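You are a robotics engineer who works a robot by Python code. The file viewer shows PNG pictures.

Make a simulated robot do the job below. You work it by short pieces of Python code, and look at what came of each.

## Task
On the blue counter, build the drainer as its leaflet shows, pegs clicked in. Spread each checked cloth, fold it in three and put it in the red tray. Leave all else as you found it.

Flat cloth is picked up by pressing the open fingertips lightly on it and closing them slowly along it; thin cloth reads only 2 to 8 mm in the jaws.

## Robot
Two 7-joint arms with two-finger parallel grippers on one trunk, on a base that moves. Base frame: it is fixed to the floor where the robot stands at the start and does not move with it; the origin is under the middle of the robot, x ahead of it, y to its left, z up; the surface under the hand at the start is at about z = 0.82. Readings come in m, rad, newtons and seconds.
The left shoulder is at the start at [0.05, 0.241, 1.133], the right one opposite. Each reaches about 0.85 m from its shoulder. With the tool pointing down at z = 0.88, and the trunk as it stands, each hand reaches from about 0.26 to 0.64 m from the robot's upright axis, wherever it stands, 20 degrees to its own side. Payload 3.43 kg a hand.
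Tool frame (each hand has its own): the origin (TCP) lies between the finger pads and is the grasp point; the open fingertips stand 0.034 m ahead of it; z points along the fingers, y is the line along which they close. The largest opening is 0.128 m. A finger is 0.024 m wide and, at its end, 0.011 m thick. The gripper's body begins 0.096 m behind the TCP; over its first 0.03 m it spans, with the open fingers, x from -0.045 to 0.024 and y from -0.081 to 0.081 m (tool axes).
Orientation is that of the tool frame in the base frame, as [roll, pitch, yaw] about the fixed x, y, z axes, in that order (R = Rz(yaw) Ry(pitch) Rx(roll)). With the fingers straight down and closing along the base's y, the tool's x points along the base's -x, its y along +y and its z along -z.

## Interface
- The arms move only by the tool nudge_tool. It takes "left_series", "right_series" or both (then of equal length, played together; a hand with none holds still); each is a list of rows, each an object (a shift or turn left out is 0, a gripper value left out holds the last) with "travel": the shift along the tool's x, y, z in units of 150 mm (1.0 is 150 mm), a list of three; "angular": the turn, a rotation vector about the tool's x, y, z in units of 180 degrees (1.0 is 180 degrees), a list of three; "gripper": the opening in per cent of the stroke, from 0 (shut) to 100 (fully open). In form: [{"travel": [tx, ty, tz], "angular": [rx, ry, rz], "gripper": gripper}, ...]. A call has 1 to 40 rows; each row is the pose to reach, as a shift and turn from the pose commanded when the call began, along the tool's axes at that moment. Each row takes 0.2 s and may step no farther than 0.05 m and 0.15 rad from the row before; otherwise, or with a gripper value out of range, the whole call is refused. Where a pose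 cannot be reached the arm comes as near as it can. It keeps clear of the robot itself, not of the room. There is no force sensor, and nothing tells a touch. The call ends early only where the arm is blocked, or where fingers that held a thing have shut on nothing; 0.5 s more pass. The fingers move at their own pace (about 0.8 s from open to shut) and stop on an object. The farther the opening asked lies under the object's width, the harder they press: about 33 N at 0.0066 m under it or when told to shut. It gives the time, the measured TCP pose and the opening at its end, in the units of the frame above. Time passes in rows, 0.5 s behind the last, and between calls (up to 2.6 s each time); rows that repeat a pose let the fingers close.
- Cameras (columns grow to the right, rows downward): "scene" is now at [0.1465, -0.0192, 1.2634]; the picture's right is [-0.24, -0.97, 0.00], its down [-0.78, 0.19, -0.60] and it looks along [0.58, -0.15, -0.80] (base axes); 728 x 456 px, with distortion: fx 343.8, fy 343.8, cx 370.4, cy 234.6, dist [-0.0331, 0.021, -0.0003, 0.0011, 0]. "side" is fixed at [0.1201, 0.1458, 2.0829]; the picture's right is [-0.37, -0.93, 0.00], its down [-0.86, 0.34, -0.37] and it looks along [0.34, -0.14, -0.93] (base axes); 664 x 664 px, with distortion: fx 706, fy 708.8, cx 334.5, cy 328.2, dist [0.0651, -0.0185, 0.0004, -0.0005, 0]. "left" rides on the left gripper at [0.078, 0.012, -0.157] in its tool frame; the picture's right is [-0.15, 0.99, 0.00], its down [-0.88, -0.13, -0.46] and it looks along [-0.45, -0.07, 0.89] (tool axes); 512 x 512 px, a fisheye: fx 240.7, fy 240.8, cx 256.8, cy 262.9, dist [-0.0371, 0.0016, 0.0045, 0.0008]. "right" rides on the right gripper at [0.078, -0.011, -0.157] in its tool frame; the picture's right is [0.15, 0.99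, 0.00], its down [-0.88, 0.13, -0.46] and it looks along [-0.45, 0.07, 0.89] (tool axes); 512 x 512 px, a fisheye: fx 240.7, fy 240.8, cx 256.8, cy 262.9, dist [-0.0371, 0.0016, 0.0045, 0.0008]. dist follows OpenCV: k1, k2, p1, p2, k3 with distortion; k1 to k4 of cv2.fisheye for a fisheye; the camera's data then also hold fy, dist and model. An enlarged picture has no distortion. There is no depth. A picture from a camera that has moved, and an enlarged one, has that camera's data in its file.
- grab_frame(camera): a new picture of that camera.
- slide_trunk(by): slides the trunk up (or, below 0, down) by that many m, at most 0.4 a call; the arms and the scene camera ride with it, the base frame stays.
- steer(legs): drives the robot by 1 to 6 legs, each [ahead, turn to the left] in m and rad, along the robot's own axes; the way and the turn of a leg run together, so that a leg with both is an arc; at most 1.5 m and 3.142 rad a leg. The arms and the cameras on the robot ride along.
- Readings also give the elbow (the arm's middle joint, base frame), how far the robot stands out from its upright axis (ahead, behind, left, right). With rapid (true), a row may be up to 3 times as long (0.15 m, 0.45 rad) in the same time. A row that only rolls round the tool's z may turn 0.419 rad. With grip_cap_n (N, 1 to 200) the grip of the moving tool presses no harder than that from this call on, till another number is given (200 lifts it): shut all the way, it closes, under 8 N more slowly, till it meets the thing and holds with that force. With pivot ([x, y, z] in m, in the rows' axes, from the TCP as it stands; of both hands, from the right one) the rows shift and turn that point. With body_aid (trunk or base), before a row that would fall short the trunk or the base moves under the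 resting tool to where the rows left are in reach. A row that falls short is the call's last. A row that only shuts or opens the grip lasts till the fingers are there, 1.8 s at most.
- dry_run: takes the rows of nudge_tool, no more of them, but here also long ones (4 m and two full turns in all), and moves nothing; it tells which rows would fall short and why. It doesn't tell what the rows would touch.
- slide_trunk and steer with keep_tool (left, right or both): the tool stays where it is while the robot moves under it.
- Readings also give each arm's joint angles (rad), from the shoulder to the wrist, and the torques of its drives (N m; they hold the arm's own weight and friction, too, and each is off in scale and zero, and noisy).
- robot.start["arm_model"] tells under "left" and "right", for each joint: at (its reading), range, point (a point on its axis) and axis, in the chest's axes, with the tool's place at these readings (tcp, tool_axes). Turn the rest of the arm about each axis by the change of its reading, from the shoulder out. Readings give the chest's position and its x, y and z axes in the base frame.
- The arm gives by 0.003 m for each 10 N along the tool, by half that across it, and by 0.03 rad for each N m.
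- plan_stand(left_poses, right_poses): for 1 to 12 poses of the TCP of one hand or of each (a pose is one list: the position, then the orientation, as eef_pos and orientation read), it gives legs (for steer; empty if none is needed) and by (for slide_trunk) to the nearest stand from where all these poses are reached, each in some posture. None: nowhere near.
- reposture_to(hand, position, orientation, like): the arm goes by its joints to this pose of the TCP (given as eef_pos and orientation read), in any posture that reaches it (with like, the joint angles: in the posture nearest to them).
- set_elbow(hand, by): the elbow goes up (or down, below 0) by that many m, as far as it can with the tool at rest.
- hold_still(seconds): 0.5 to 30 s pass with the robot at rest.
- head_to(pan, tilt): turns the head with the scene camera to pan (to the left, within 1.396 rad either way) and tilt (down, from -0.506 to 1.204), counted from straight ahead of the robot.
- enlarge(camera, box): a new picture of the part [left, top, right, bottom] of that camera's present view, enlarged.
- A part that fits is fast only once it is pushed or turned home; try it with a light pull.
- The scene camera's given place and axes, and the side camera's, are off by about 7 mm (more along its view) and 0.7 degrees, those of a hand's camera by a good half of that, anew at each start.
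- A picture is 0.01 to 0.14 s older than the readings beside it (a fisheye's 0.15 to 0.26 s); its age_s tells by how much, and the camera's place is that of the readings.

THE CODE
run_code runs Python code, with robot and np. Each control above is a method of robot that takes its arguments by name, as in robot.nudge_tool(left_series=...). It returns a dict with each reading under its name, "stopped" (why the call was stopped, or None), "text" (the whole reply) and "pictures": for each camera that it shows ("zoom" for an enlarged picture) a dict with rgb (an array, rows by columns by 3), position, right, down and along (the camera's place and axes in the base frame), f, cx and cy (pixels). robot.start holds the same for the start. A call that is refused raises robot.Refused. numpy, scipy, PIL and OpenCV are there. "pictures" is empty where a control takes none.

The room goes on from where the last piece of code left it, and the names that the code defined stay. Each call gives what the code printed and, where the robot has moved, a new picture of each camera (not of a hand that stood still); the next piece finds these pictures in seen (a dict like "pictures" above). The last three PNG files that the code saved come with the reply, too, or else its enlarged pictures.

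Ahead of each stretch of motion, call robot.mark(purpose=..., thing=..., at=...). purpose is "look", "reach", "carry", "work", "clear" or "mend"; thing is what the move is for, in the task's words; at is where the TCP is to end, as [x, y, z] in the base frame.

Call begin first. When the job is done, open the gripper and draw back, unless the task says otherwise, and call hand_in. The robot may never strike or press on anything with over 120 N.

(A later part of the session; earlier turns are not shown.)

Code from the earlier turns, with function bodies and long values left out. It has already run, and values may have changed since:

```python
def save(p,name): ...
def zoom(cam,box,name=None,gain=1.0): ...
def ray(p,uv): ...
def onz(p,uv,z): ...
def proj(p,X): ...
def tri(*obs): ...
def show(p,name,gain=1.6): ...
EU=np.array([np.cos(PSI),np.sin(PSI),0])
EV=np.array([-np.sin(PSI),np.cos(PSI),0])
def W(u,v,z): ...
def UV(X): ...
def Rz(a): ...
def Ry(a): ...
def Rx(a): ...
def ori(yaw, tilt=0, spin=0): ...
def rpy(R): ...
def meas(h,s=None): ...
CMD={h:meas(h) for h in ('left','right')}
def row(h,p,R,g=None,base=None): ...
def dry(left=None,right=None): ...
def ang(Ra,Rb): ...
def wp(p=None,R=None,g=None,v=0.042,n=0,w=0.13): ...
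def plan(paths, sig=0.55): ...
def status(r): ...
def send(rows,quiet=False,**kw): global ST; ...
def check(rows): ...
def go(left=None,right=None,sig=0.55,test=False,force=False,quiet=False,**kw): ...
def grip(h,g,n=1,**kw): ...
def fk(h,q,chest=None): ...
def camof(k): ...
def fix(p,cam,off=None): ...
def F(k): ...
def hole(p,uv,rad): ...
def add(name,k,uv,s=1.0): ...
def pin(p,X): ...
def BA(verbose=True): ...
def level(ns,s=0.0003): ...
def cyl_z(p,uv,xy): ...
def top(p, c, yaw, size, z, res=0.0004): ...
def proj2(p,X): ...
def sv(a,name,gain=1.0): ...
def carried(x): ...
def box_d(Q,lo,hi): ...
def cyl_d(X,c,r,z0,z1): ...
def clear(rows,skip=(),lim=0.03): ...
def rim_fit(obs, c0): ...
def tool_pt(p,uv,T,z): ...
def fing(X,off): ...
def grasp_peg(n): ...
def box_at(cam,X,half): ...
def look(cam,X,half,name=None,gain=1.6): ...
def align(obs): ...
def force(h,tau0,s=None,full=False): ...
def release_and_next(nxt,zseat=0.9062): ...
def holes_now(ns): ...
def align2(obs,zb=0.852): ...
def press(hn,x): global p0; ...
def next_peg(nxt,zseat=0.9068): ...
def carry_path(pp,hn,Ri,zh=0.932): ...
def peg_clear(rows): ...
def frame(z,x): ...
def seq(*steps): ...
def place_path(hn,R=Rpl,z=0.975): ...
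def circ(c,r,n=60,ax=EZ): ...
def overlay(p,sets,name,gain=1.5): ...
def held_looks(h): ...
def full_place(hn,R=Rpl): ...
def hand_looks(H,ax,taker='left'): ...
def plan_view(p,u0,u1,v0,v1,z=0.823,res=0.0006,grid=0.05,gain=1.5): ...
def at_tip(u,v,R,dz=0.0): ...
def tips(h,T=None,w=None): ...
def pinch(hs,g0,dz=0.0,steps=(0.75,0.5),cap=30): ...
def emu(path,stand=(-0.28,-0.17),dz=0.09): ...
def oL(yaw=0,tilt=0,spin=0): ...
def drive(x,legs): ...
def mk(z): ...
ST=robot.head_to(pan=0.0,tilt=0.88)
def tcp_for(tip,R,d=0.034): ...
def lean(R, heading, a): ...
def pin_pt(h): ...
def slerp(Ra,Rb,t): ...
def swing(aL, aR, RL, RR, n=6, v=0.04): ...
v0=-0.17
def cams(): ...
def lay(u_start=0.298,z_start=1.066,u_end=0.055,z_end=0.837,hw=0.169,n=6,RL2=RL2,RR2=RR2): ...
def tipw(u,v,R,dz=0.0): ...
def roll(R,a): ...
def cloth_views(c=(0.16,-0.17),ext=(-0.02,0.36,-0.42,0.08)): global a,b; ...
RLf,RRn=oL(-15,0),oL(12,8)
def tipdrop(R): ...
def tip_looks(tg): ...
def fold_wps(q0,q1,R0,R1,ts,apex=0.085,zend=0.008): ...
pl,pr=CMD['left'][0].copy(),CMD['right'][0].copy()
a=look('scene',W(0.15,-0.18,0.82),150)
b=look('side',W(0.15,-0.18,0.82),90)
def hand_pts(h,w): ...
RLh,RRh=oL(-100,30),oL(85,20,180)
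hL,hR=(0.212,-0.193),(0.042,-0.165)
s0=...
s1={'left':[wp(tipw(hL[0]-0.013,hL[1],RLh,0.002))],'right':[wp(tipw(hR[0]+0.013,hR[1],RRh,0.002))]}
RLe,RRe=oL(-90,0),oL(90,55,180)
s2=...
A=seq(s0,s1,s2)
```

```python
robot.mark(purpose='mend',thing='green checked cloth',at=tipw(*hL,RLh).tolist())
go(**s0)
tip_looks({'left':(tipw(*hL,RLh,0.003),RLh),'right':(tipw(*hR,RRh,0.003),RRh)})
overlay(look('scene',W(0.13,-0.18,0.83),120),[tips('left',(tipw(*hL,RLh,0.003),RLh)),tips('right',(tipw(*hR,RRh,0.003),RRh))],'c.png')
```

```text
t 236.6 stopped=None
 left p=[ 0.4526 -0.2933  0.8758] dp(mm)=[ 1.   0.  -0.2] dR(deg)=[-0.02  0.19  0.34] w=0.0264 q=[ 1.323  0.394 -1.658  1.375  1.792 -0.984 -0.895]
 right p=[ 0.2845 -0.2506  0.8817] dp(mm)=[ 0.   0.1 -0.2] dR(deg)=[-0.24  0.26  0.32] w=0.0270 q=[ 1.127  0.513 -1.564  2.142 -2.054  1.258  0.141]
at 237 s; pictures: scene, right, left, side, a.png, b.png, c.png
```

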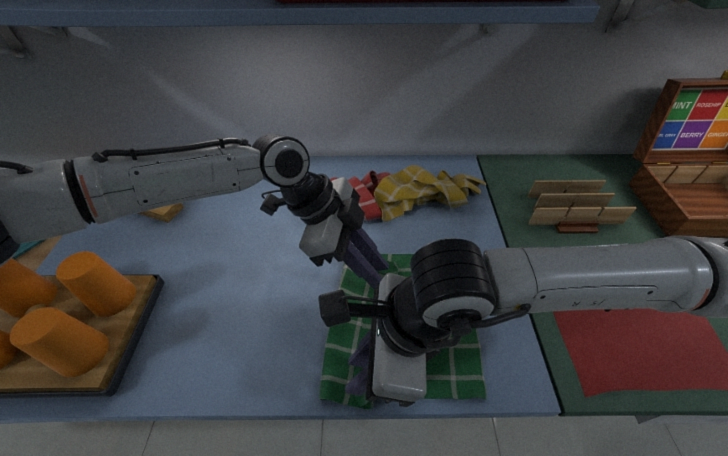

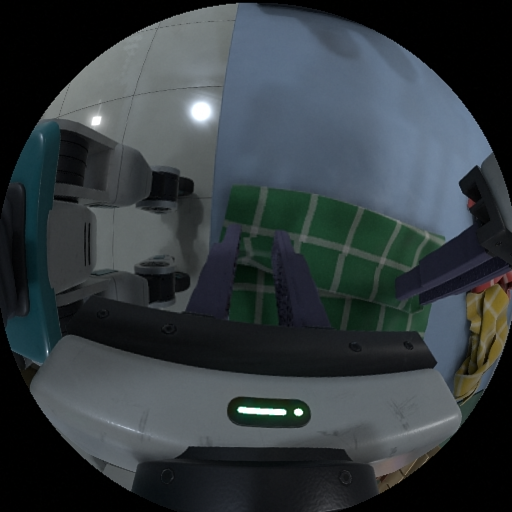

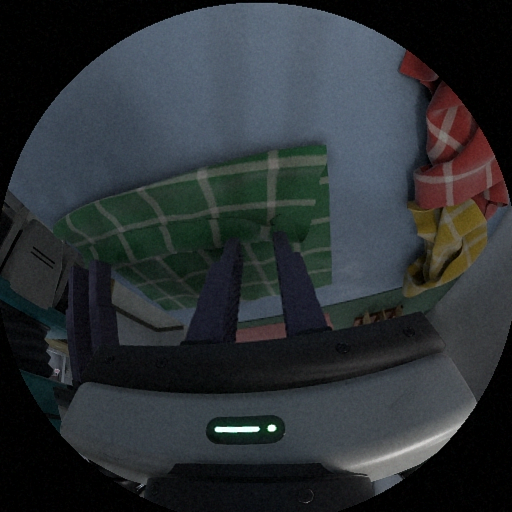

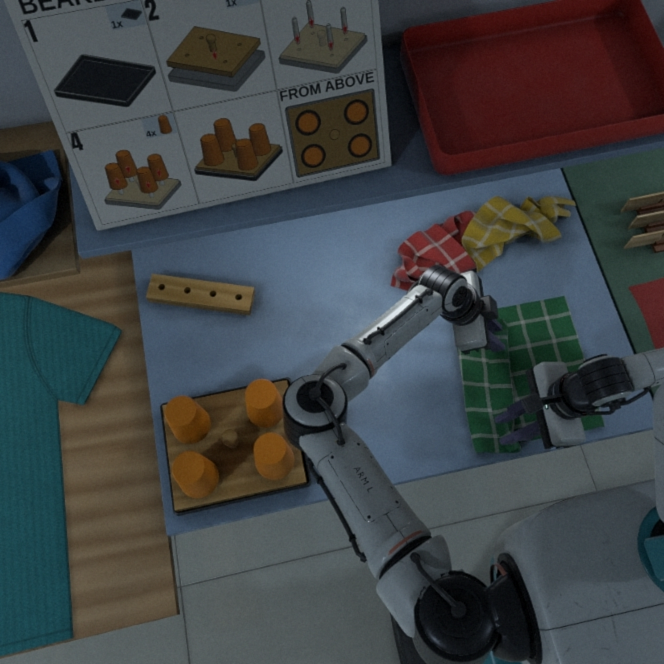

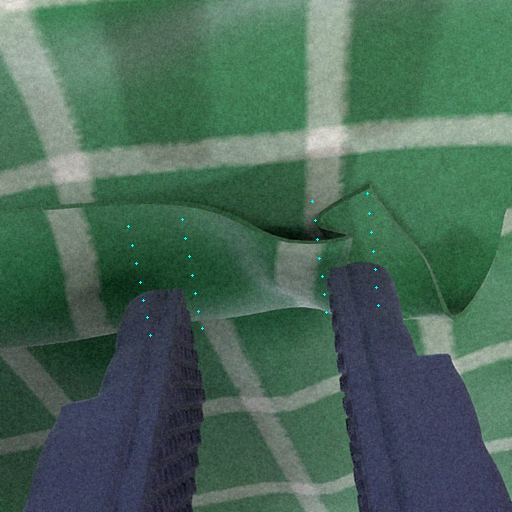

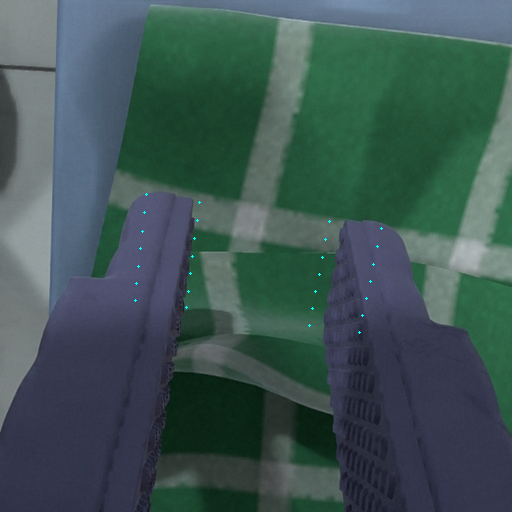

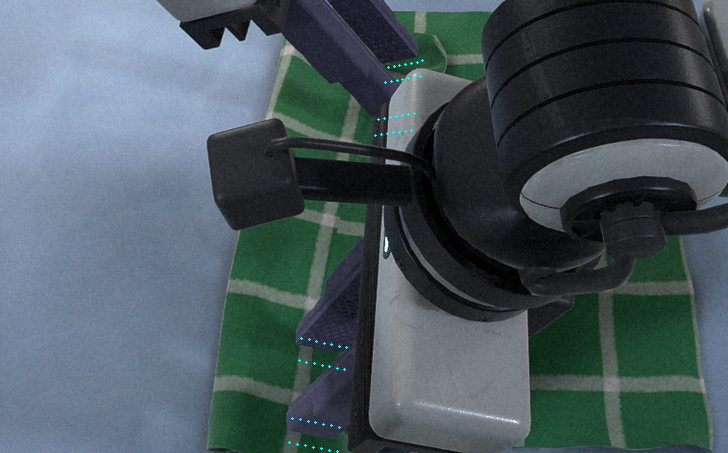

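```python
hL=(0.212,-0.195)
tauL,tauR=ST['left_joint torques'],ST['right_joint torques']
go(left=[wp(tipw(*hL,RLh,0.008),v=0.012),wp(tipw(*hL,RLh,0.0015),v=0.006)],right=[wp(tipw(*hR,RRh,0.008),v=0.012),wp(tipw(*hR,RRh,0.0015),v=0.006)])
print(force('left',tauL),force('right',tauR))
def pinch2(mv,g0,dz=None,cap=30):
    # mv: hand -> shift while the fingers close (so that one finger stays put)
    rows={}
    for h,d in mv.items():
        p,R=CMD[h];z=np.array([0,0,(dz or {}).get(h,0.)]);gs=[max(11,0.75*g0),max(10,0.5*g0),0,0,0]
        rows[h]=[(p+z+np.array(d)*(1-g/g0),R,g) for g in gs]
    return send(rows,grip_cap_n=cap)
```

```text
t 237.9 stopped=None
 left p=[ 0.4524 -0.2956  0.8585] dp(mm)=[ 1.1 -0.3  1. ] dR(deg)=[-0.05  0.1   0.39] w=0.0264 q=[ 1.288  0.377 -1.66   1.342  1.777 -0.965 -0.918]
 right p=[ 0.2846 -0.2505  0.8599] dp(mm)=[0.1 0.2 1.5] dR(deg)=[-0.15  0.13  0.4 ] w=0.0270 q=[ 1.087  0.511 -1.593  2.107 -2.105  1.222  0.122]
[-0.5748 -0.4093 -2.4959] [-0.162   1.0354 -5.0311]
at 238 s; pictures: scene, right, left, side
```

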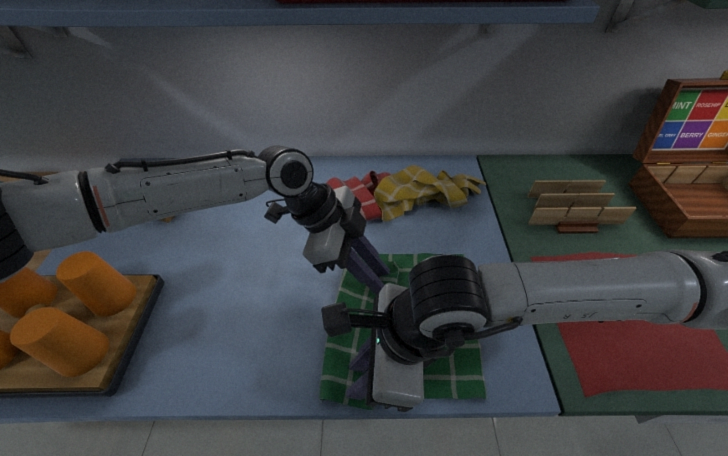

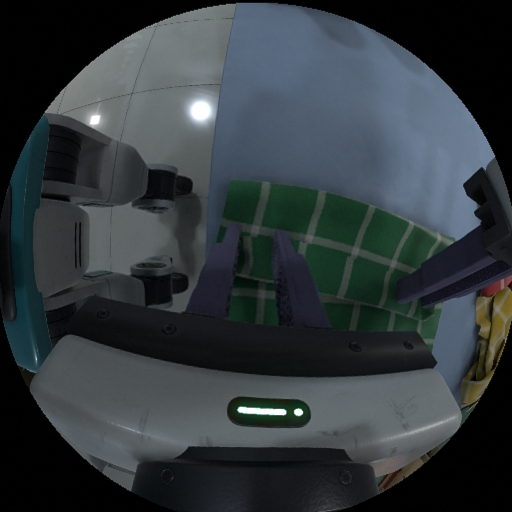

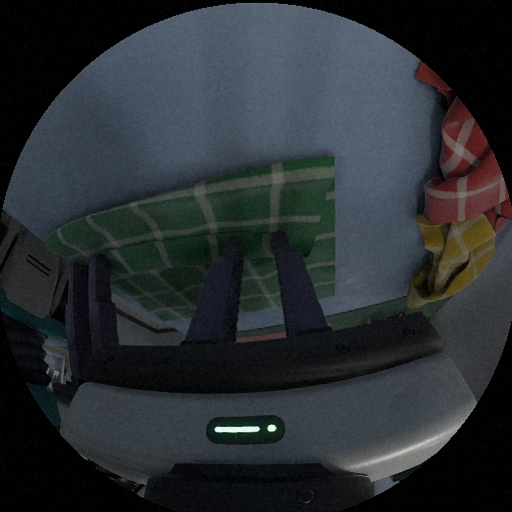

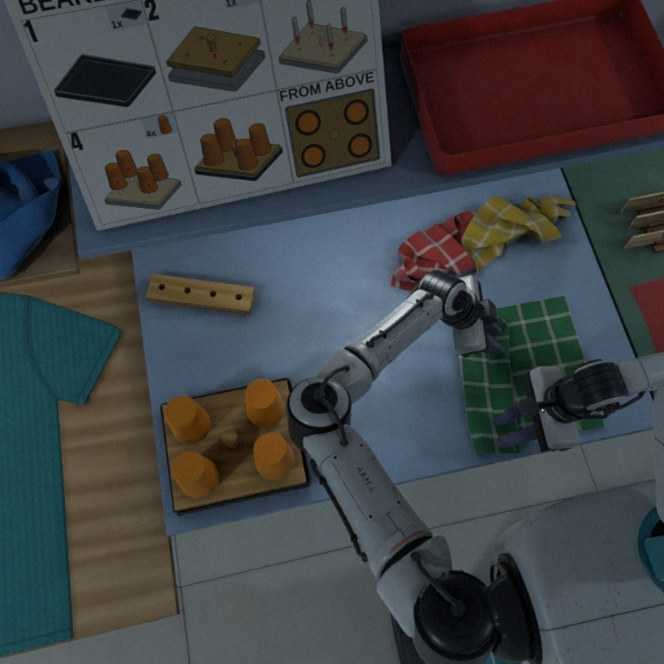

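```python
pinch2({'left':-0.010*EU,'right':0.010*EU},21,{'right':0.0007})
pl,pr=CMD['left'][0].copy(),CMD['right'][0].copy()
go(left=[wp(pl+[0,0,0.03]+0.004*EV,v=0.012)],right=[wp(pr+[0,0,0.03]+0.004*EV,v=0.012)])
look('left',pin_pt('left')-0.05*EU,120,'a.png',2);look('right',pin_pt('right')+0.05*EU,120,'b.png',1.5);sv(plan_view(look('side',W(0.15,-0.18,0.82),90),-0.01,0.31,-0.38,-0.08,z=0.826,res=0.0004),'c.png')
```

```text
t 239.4 stopped=None
 left p=[ 0.4424 -0.2943  0.8585] dp(mm)=[ 1.  -0.6  1. ] dR(deg)=[-0.35 -0.07  0.03] w=0.0017 q=[ 1.286  0.396 -1.667  1.393  1.756 -0.951 -0.89 ]
 right p=[ 0.2939 -0.2521  0.8602] dp(mm)=[-0.5  0.1  1.1] dR(deg)=[0.15 0.16 0.21] w=0.0000 q=[ 1.093  0.515 -1.583  2.08  -2.084  1.21   0.093]
t 241.8 stopped=None
 left p=[ 0.4422 -0.29    0.8866] dp(mm)=[ 0.1 -0.2 -0.9] dR(deg)=[-0.21 -0.01 -0.03] w=0.0017 q=[ 1.328  0.428 -1.641  1.45   1.765 -0.993 -0.852]
 right p=[ 0.2954 -0.2489  0.8895] dp(mm)=[ 0.4 -0.6  0.4] dR(deg)=[0.02 0.08 0.17] w=0.0000 q=[ 1.141  0.504 -1.539  2.115 -2.023  1.265  0.119]
at 242 s; pictures: scene, right, left, side, a.png, b.png, c.png
```

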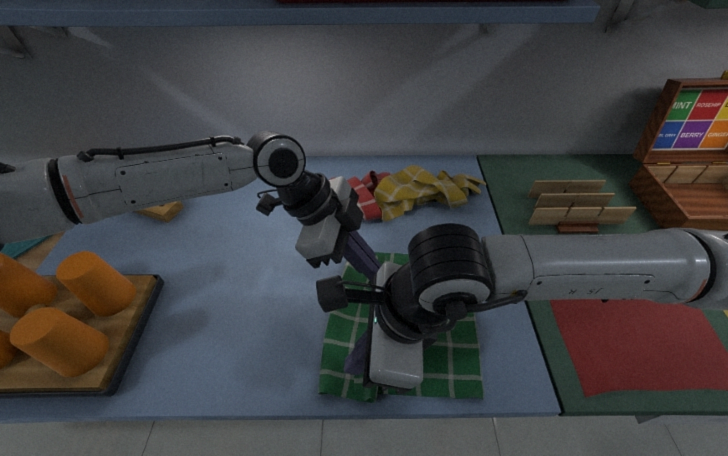

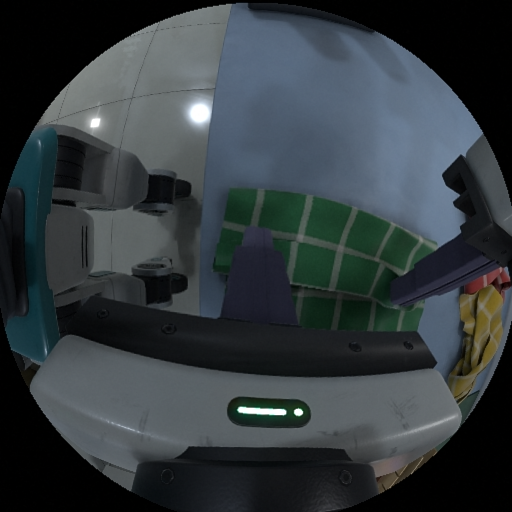

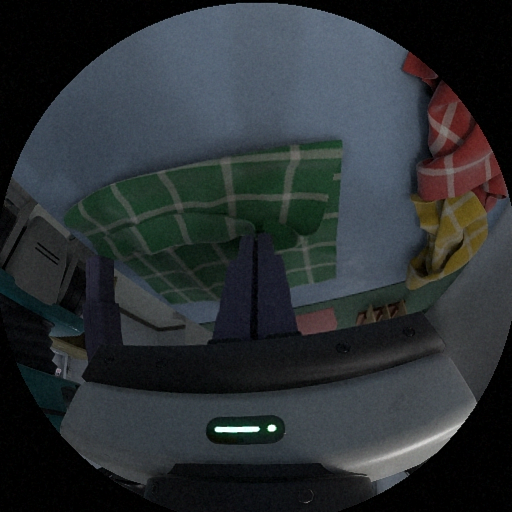

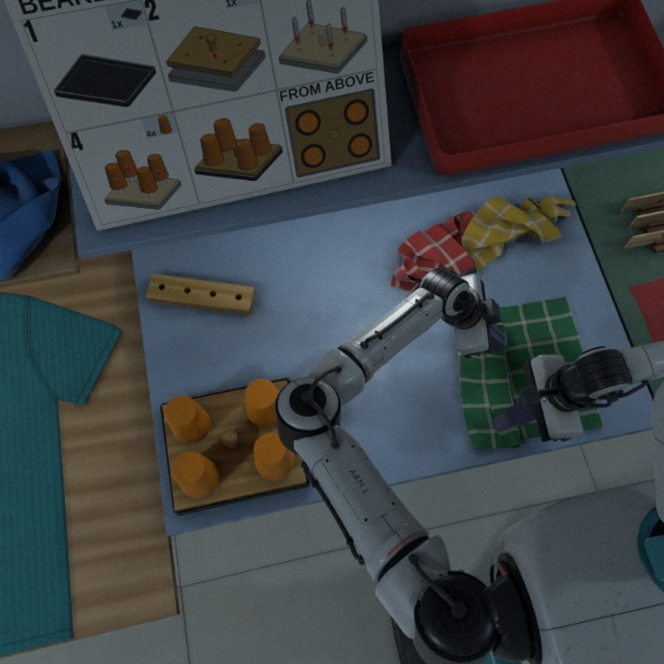

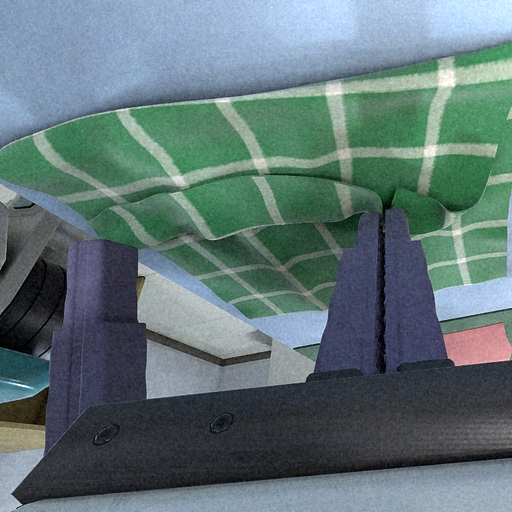

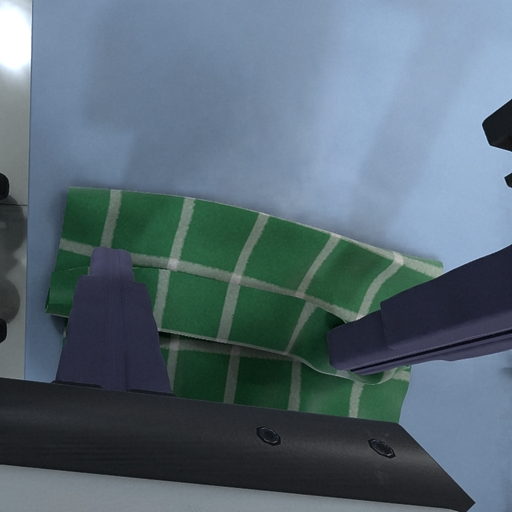

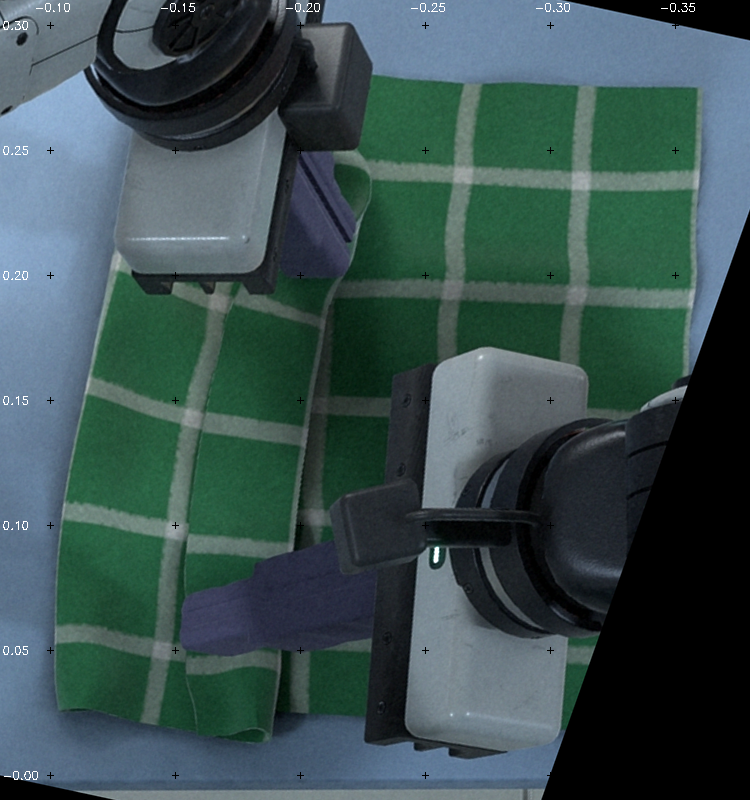

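```python
pl,pr=CMD['left'][0].copy(),CMD['right'][0].copy()
s={'left':[wp(tipw(0.21,-0.165,oL(-95,25),0.10),oL(-95,25),v=0.02)],'right':[wp(pr-0.04*EV+[0,0,0.02],oL(85,35,180),g=30)]}
rows=go(**s,test=True);clear(rows,lim=0.07)
go(**s)
look('left',pin_pt('left')-0.05*EU,130,'a.png',2);look('right',W(0.1,-0.16,0.86),130,'b.png',1.5);look('scene',W(0.13,-0.18,0.85),130,'c.png');
```

```text
6 rows: every row is in reach
clearance: {'l:counter': (0.036, 0), 'l:shelf': (0.061, 5), 'r:counter': (0.034, 0), 'b:hands': (0.029, 0)}
t 243.5 stopped=None
 left p=[ 0.4529 -0.2684  0.9558] dp(mm)=[ 0.2 -0.7 -0.8] dR(deg)=[-0.11 -0.06 -0.22] w=0.0017 q=[ 1.494  0.482 -1.634  1.56   1.763 -1.112 -0.653]
 right p=[ 0.289  -0.2876  0.9093] dp(mm)=[0.3 0.2 0.2] dR(deg)=[-0.23 -0.02  0.09] w=0.0380 q=[ 1.042  0.84  -1.466  2.26  -1.976  0.96  -0.096]
at 243 s; pictures: scene, right, left, side, a.png, b.png, c.png
```

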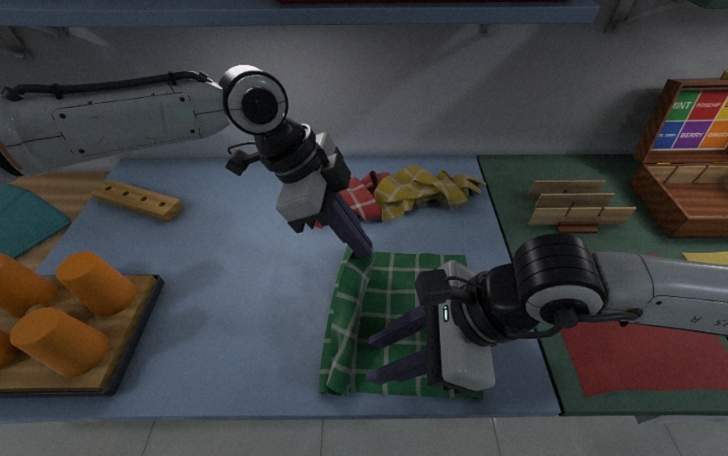

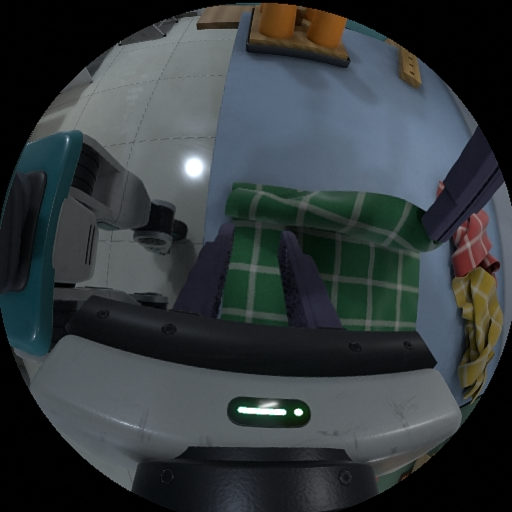

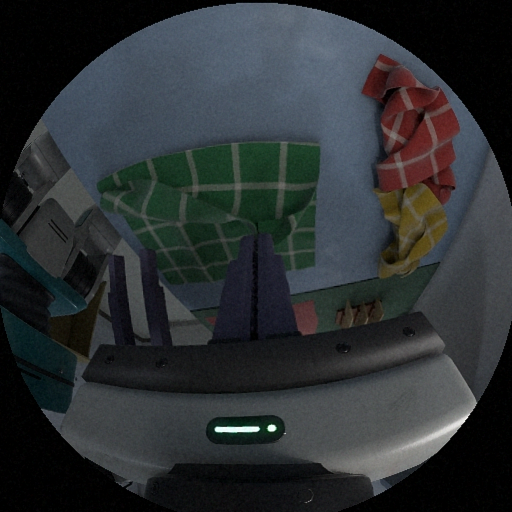

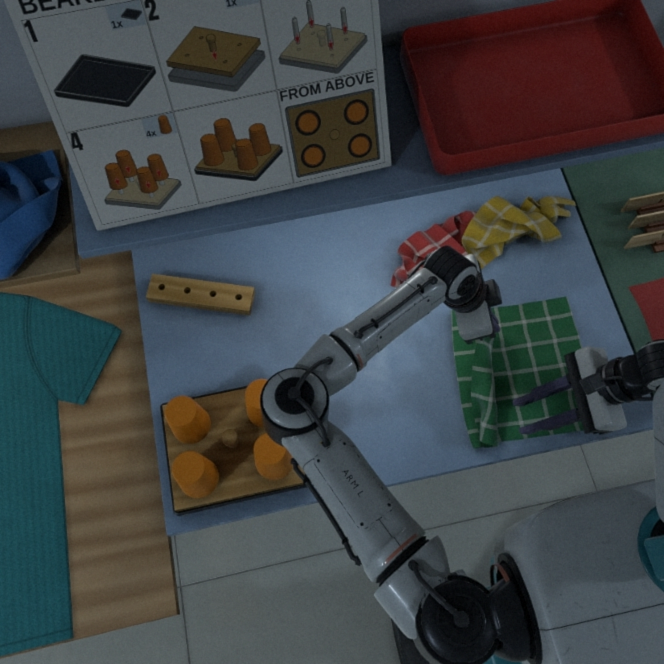

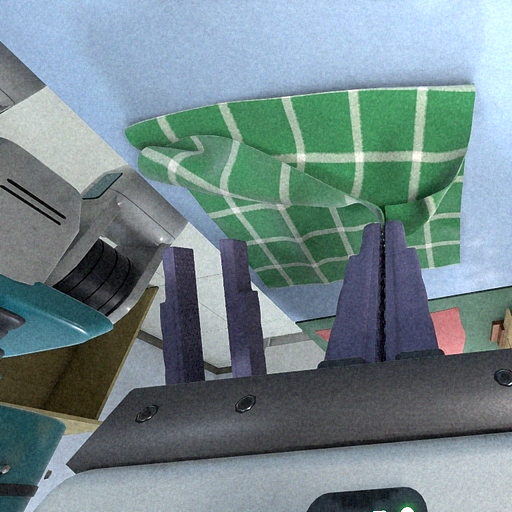

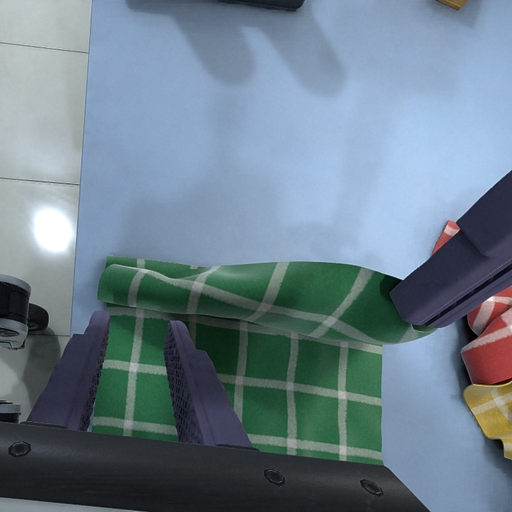

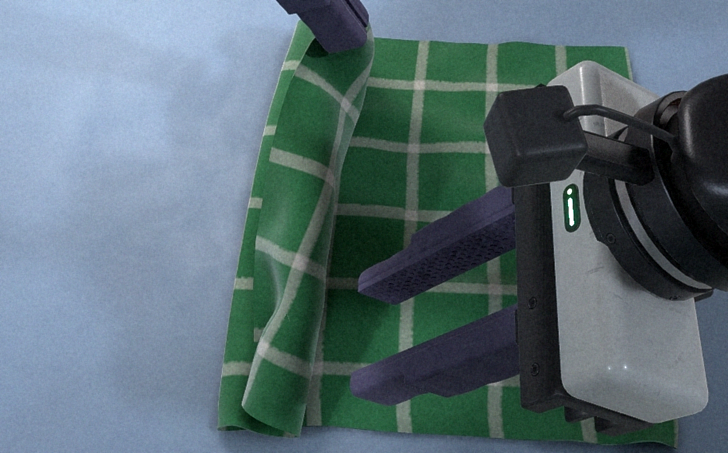

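```python
Rx_=oL(-95,40)
s={'left':[wp(tipw(0.215,-0.09,Rx_,0.095),oL(-95,32),v=0.025),wp(tipw(0.222,-0.02,Rx_,0.045),Rx_,v=0.025),wp(tipw(0.225,0.012,Rx_,0.008),Rx_,v=0.02)]}
rows=go(**s,test=True);clear(rows,lim=0.06)
go(**s)
cloth_views();look('right',W(0.05,-0.05,0.83),90,'c.png',1.5);
```

```text
11 rows: every row is in reach
clearance: {'l:counter': (0.008, 10), 'l:shelf': (0.06, 2), 'l:GFR': (0.031, 10)}
t 246.1 stopped=None
 left p=[ 0.497  -0.088   0.8611] dp(mm)=[-0.3 -0.2 -1. ] dR(deg)=[-0.14 -0.13  0.1 ] w=0.0017 q=[ 1.152  0.864 -1.503  1.323  2.101 -1.082 -1.477]
 right p=[ 0.2889 -0.2875  0.9091] dp(mm)=[ 0.2  0.3 -0. ] dR(deg)=[-0.23 -0.02  0.09] w=0.0380 q=[ 1.042  0.838 -1.466  2.26  -1.974  0.962 -0.094]
at 246 s; pictures: scene, left, side, a.png, b.png, c.png
```

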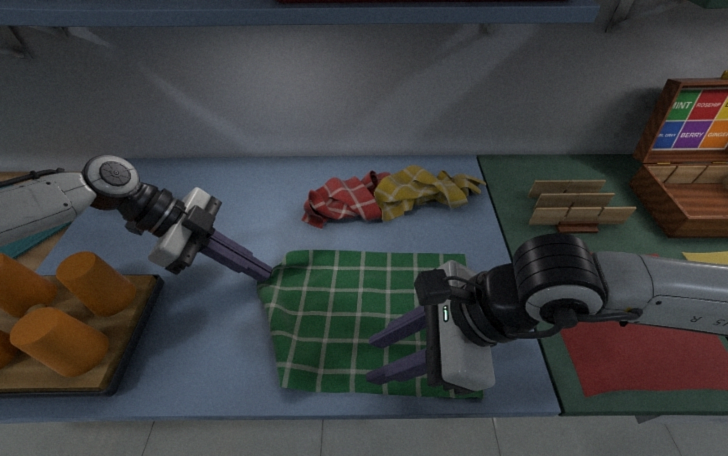

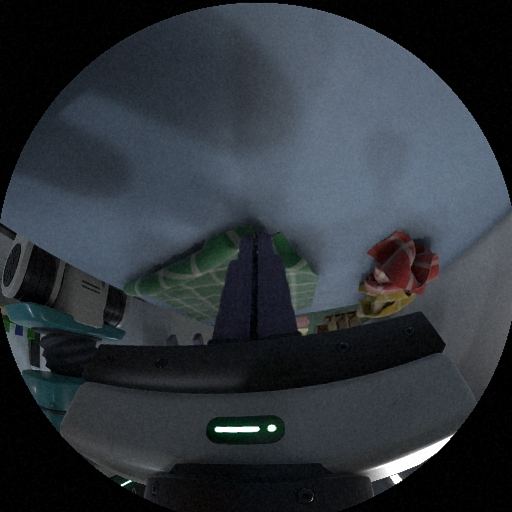

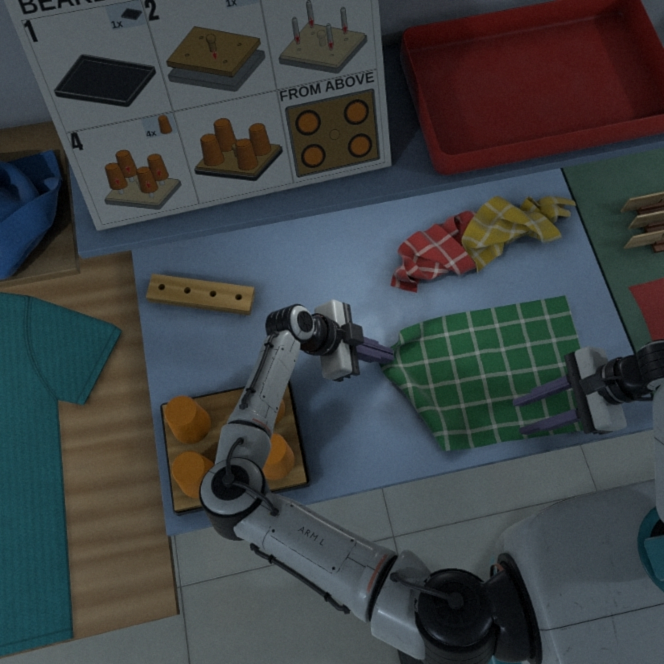

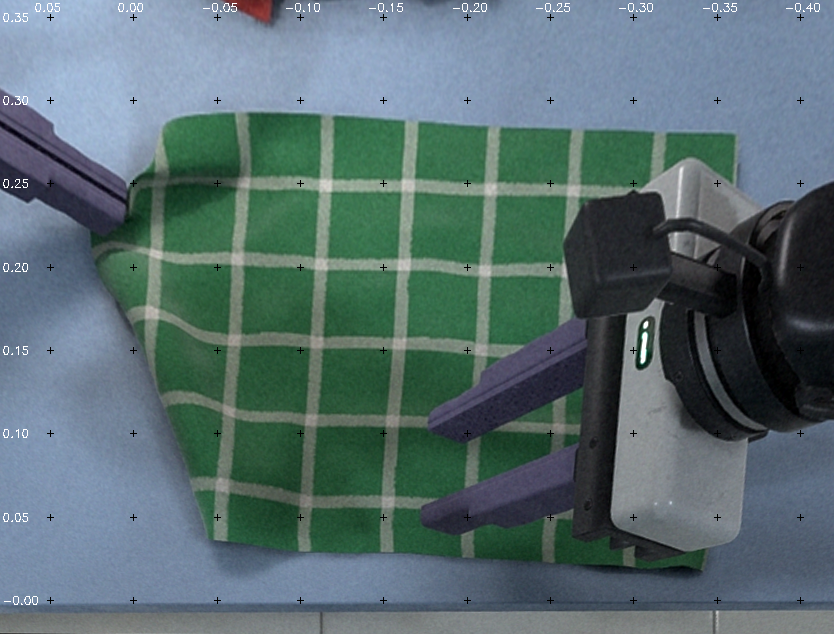

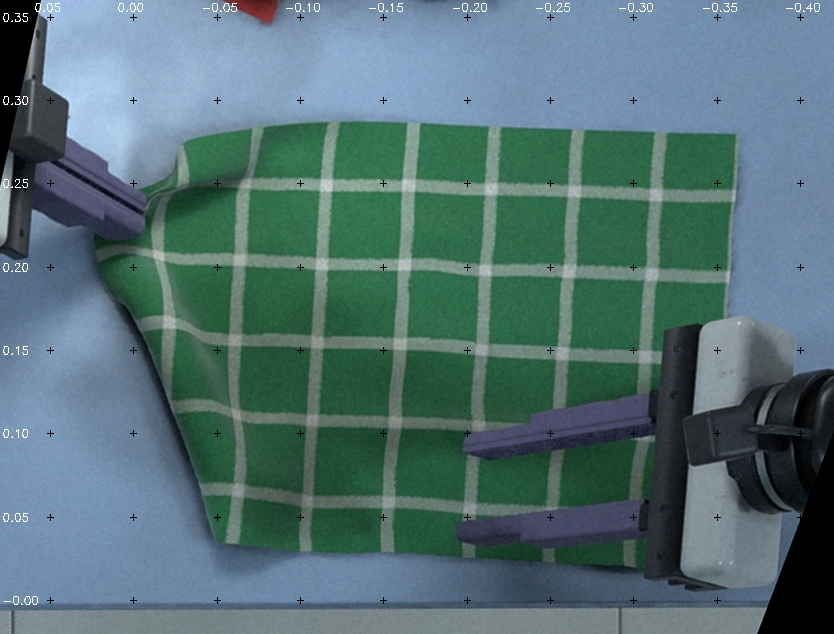

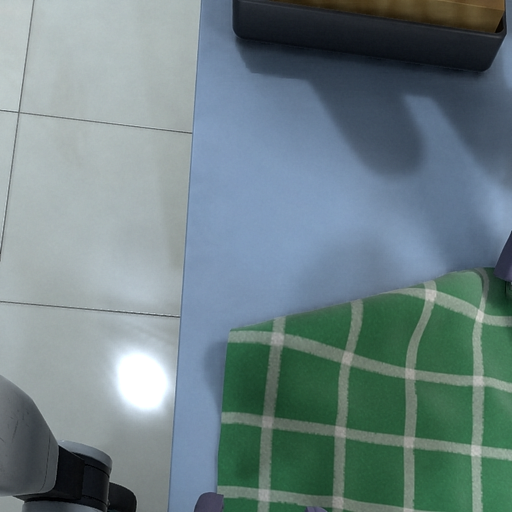

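```python
Rx_=oL(-75,35)
pr=CMD['right'][0].copy()
s={'left':[wp(tipw(0.215,-0.04,oL(-90,38),0.10),oL(-90,38),v=0.028),wp(tipw(0.17,-0.13,Rx_,0.28),Rx_,v=0.028)],'right':[wp(W(0.07,-0.27,0.95),oL(70,55,180),g=32),wp(W(0.07,-0.29,0.95))]}
rows=go(**s,test=True);clear(rows,lim=0.07)
robot.mark(purpose='mend',thing='green checked cloth',at=s['left'][-1]['p'].tolist())
go(**s)
```

```text
14 rows: every row is in reach
clearance: {'l:counter': (0.014, 0), 'l:shelf': (0.066, 7), 'l:GFR': (0.031, 0), 'r:counter': (0.057, 0)}
t 249.5 stopped=None
 left p=[ 0.4164 -0.2226  1.1348] dp(mm)=[ 0.1 -1.1 -0.4] dR(deg)=[-0.02  0.07  0.08] w=0.0017 q=[ 1.772  0.798 -1.459  1.957  1.876 -1.145 -0.129]
 right p=[ 0.2939 -0.3747  0.9496] dp(mm)=[ 0.4 -0.3 -0.4] dR(deg)=[-0.05 -0.11  0.07] w=0.0410 q=[ 0.867  1.358 -1.403  2.361 -1.682  0.387 -0.443]
at 250 s; pictures: scene, right, left, side
```

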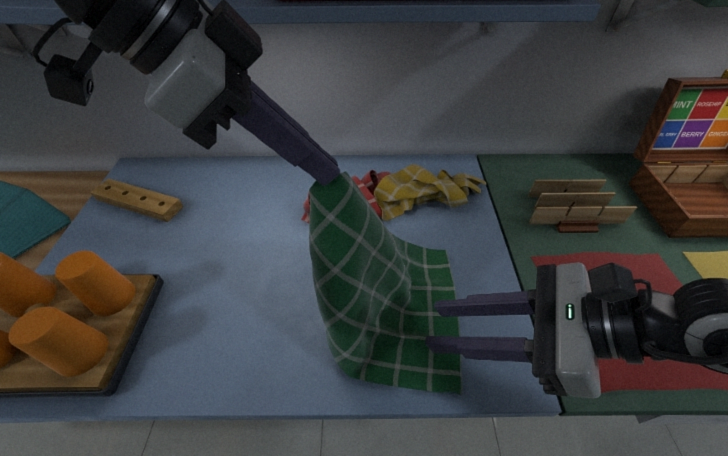

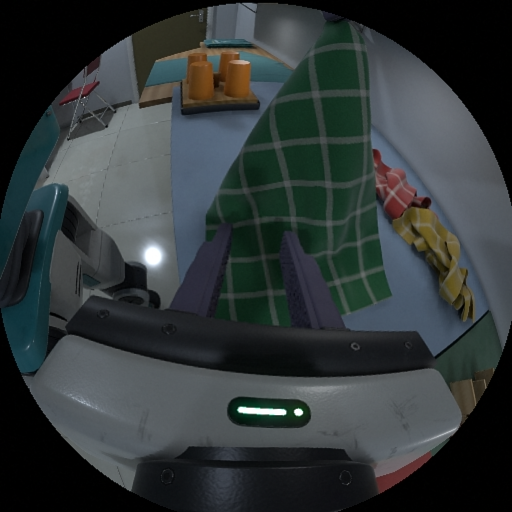

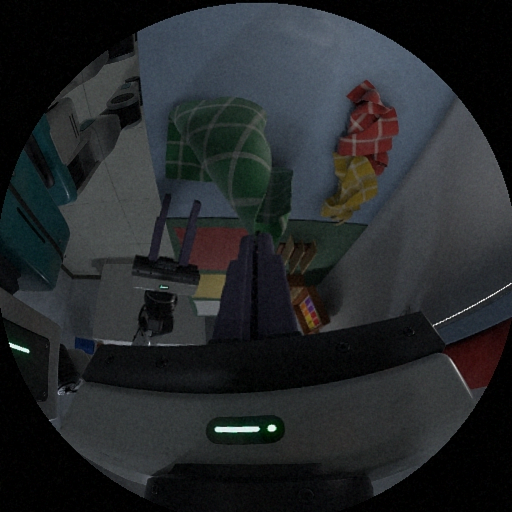

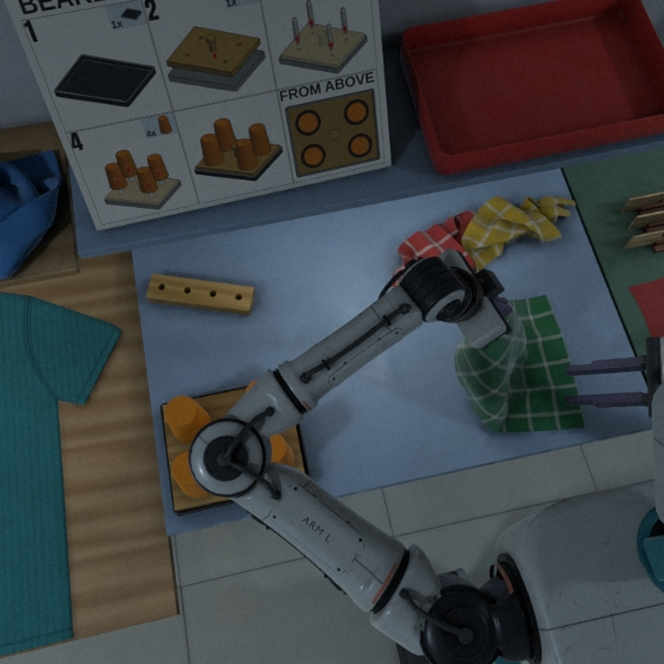

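```python
s=robot.grab_frame(camera='scene');sv(s['pictures']['scene']['rgb'],'a.png',1.3)
s=robot.grab_frame(camera='side');sv(s['pictures']['side']['rgb'],'b.png',1.3)
s=robot.grab_frame(camera='right');sv(s['pictures']['right']['rgb'],'c.png',1.3)
```

```text
at 252 s; pictures: a.png, b.png, c.png
```

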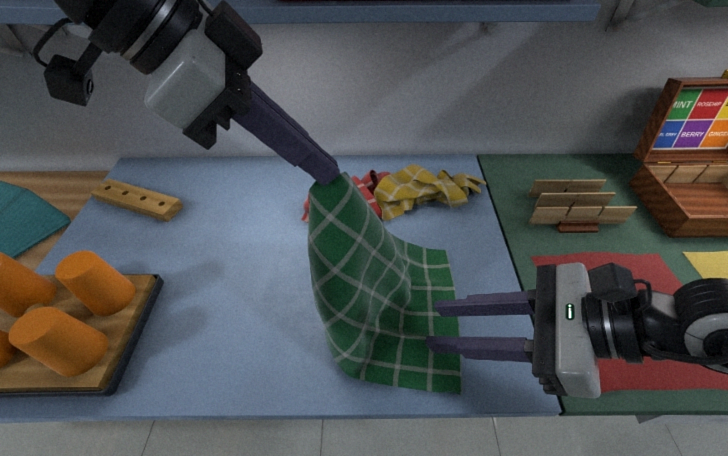

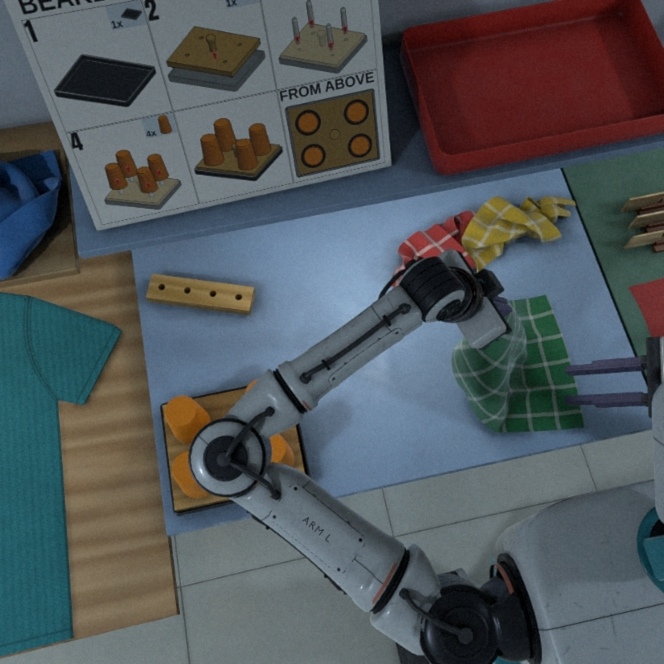

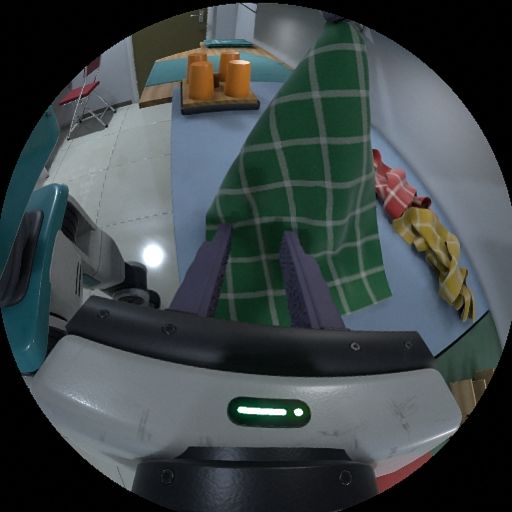

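```python
cloth_views(c=(0.16,-0.25),ext=(-0.02,0.36,-0.42,-0.05))
z=look('left',W(0.17,-0.13,0.95),250,'c.png',2.0)
print(CMD['left'][0],UV(CMD['left'][0]),UV(pin_pt('left')))
print(status(ST))
```

```text
[ 0.4163 -0.2215  1.1352] [ 0.1672 -0.1197  1.1352] [ 0.1711 -0.1341  1.1139]
t 249.5 stopped=None
 left p=[ 0.4164 -0.2226  1.1348] dp(mm)=[ 0.1 -1.1 -0.4] dR(deg)=[-0.02  0.07  0.08] w=0.0017 q=[ 1.772  0.798 -1.459  1.957  1.876 -1.145 -0.129]
 right p=[ 0.2939 -0.3747  0.9496] dp(mm)=[ 0.4 -0.3 -0.4] dR(deg)=[-0.05 -0.11  0.07] w=0.0410 q=[ 0.867  1.358 -1.403  2.361 -1.682  0.387 -0.443]
at 252 s; pictures: a.png, b.png, c.png
```

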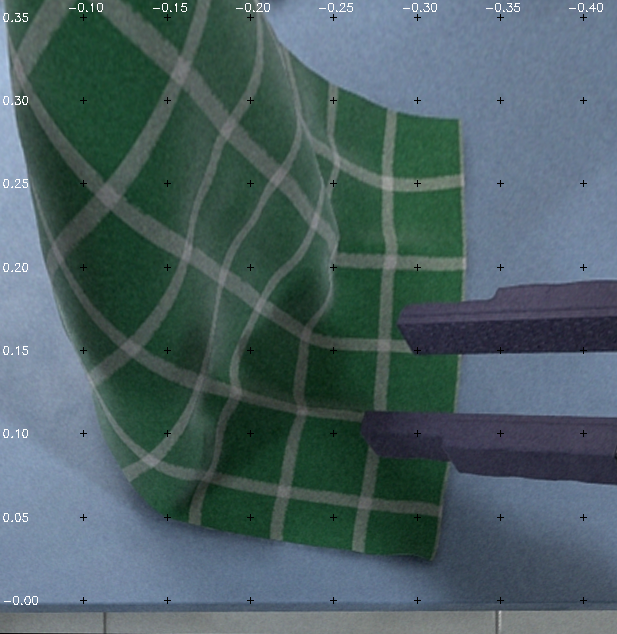

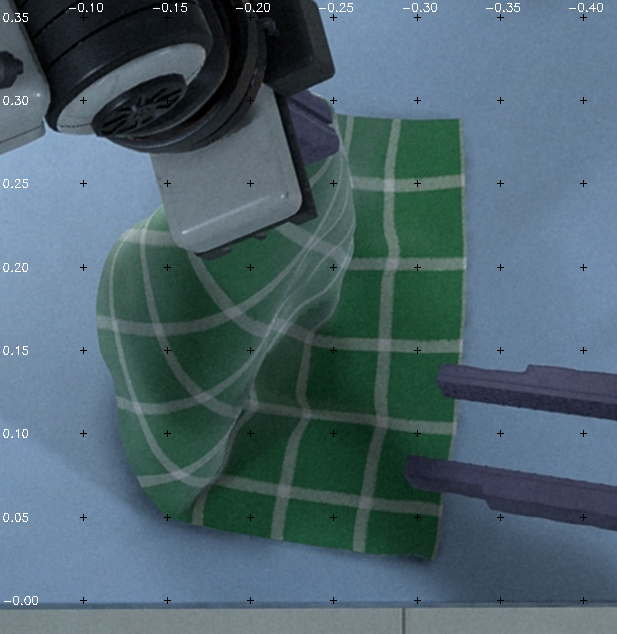

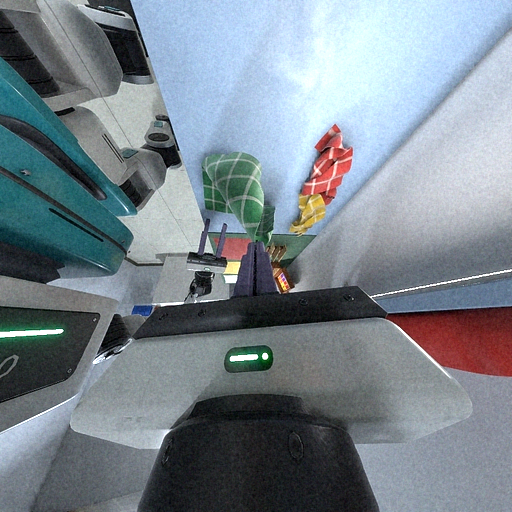

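```python
RRp=oL(88,28,180)
pR=tipw(0.263,-0.318,RRp,-0.0015)
s1={'right':[wp(pR-0.07*RRp[:,2]+[0,0,0.0],RRp,24),wp(pR-0.015*RRp[:,2],v=0.03),wp(pR,v=0.012)]}
rows=go(**s1,test=True);clear(rows,skip=('counter',),lim=0.08)
old=dict(CMD)
for RLh,RRh in [(oL(-80,40),oL(85,40,180)),(oL(-70,40),oL(75,40,180)),(oL(-90,35),oL(90,35,180))]:
    CMD.update(old);CMD['right']=(pR,RRp)
    s2=swing(W(0.02,v0+0.172,1.085),W(0.02,v0-0.172,1.085),RLh,RRh,v=0.03)
    CMD.update(old)
    r=seq(s1,s2);print(check(r)[:400]);clear(r,skip=('counter',),lim=0.06)
print(v0)
```

```text
10 rows: every row is in reach
clearance: {'r:shelf': (0.061, 5)}
every row is in reach
clearance: {}
left hand would fall short: row 23, 24 (row 23: joint 4 at its end (1 is at the shoulder); short by 0.012 m and 0.017 rad; the last pose is in reach with the trunk moved by -0.05 m; with body_aid the robot looks for a place from which the rows are in reach)
clearance: {}
every row is in reach
clearance: {}
-0.17
at 252 s; pictures: scene, side
```

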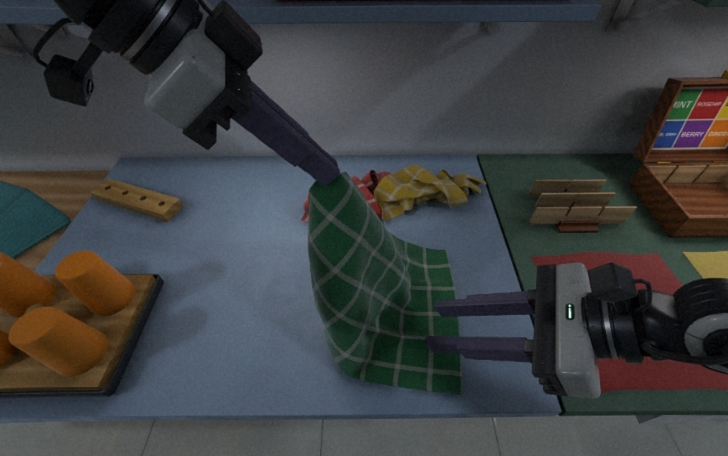

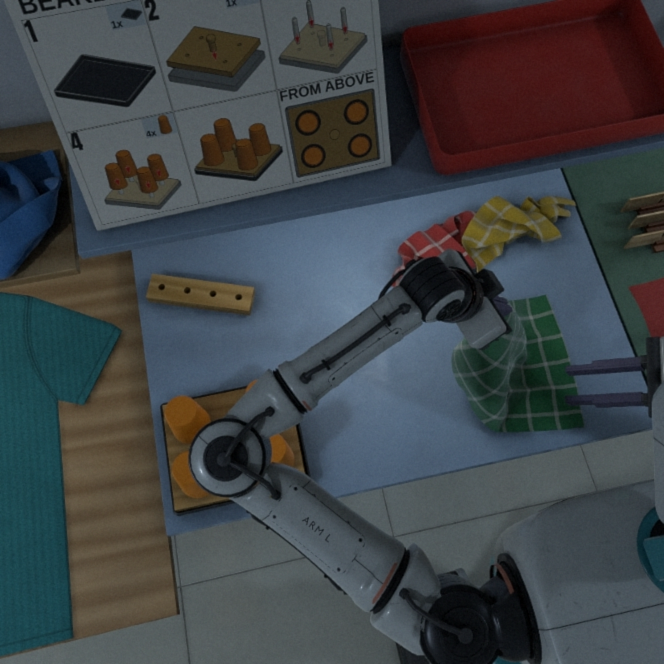

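```python
robot.mark(purpose='mend',thing='green checked cloth',at=list(map(float,pR)))
r=go(**s1)
r=pinch(['right'],24)
look('right',pR+0.034*RRp[:,2],70,'a.png',1.5);look('scene',W(0.26,-0.31,0.83),70,'b.png',1.5)
```

```text
t 254.5 stopped=None
 left p=[ 0.416  -0.2224  1.135 ] dp(mm)=[-0.3 -0.9 -0.2] dR(deg)=[-0.02  0.07  0.08] w=0.0017 q=[ 1.77   0.798 -1.461  1.958  1.876 -1.143 -0.131]
 right p=[ 0.4793 -0.4399  0.8576] dp(mm)=[ 0.9 -0.6  2.9] dR(deg)=[ 0.29 -0.08  0.05] w=0.0310 q=[ 1.159  0.689 -1.412  1.321 -1.422  1.108 -1.042]
t 256.9 stopped=None
 left p=[ 0.4162 -0.2223  1.1348] dp(mm)=[-0.1 -0.8 -0.4] dR(deg)=[-0.02  0.07  0.08] w=0.0017 q=[ 1.77   0.798 -1.461  1.958  1.876 -1.145 -0.131]
 right p=[ 0.479  -0.4386  0.8576] dp(mm)=[0.6 0.7 2.9] dR(deg)=[ 0.38 -0.26 -0.15] w=0.0021 q=[ 1.157  0.693 -1.412  1.332 -1.428  1.101 -1.03 ]
at 257 s; pictures: scene, right, side, a.png, b.png
```

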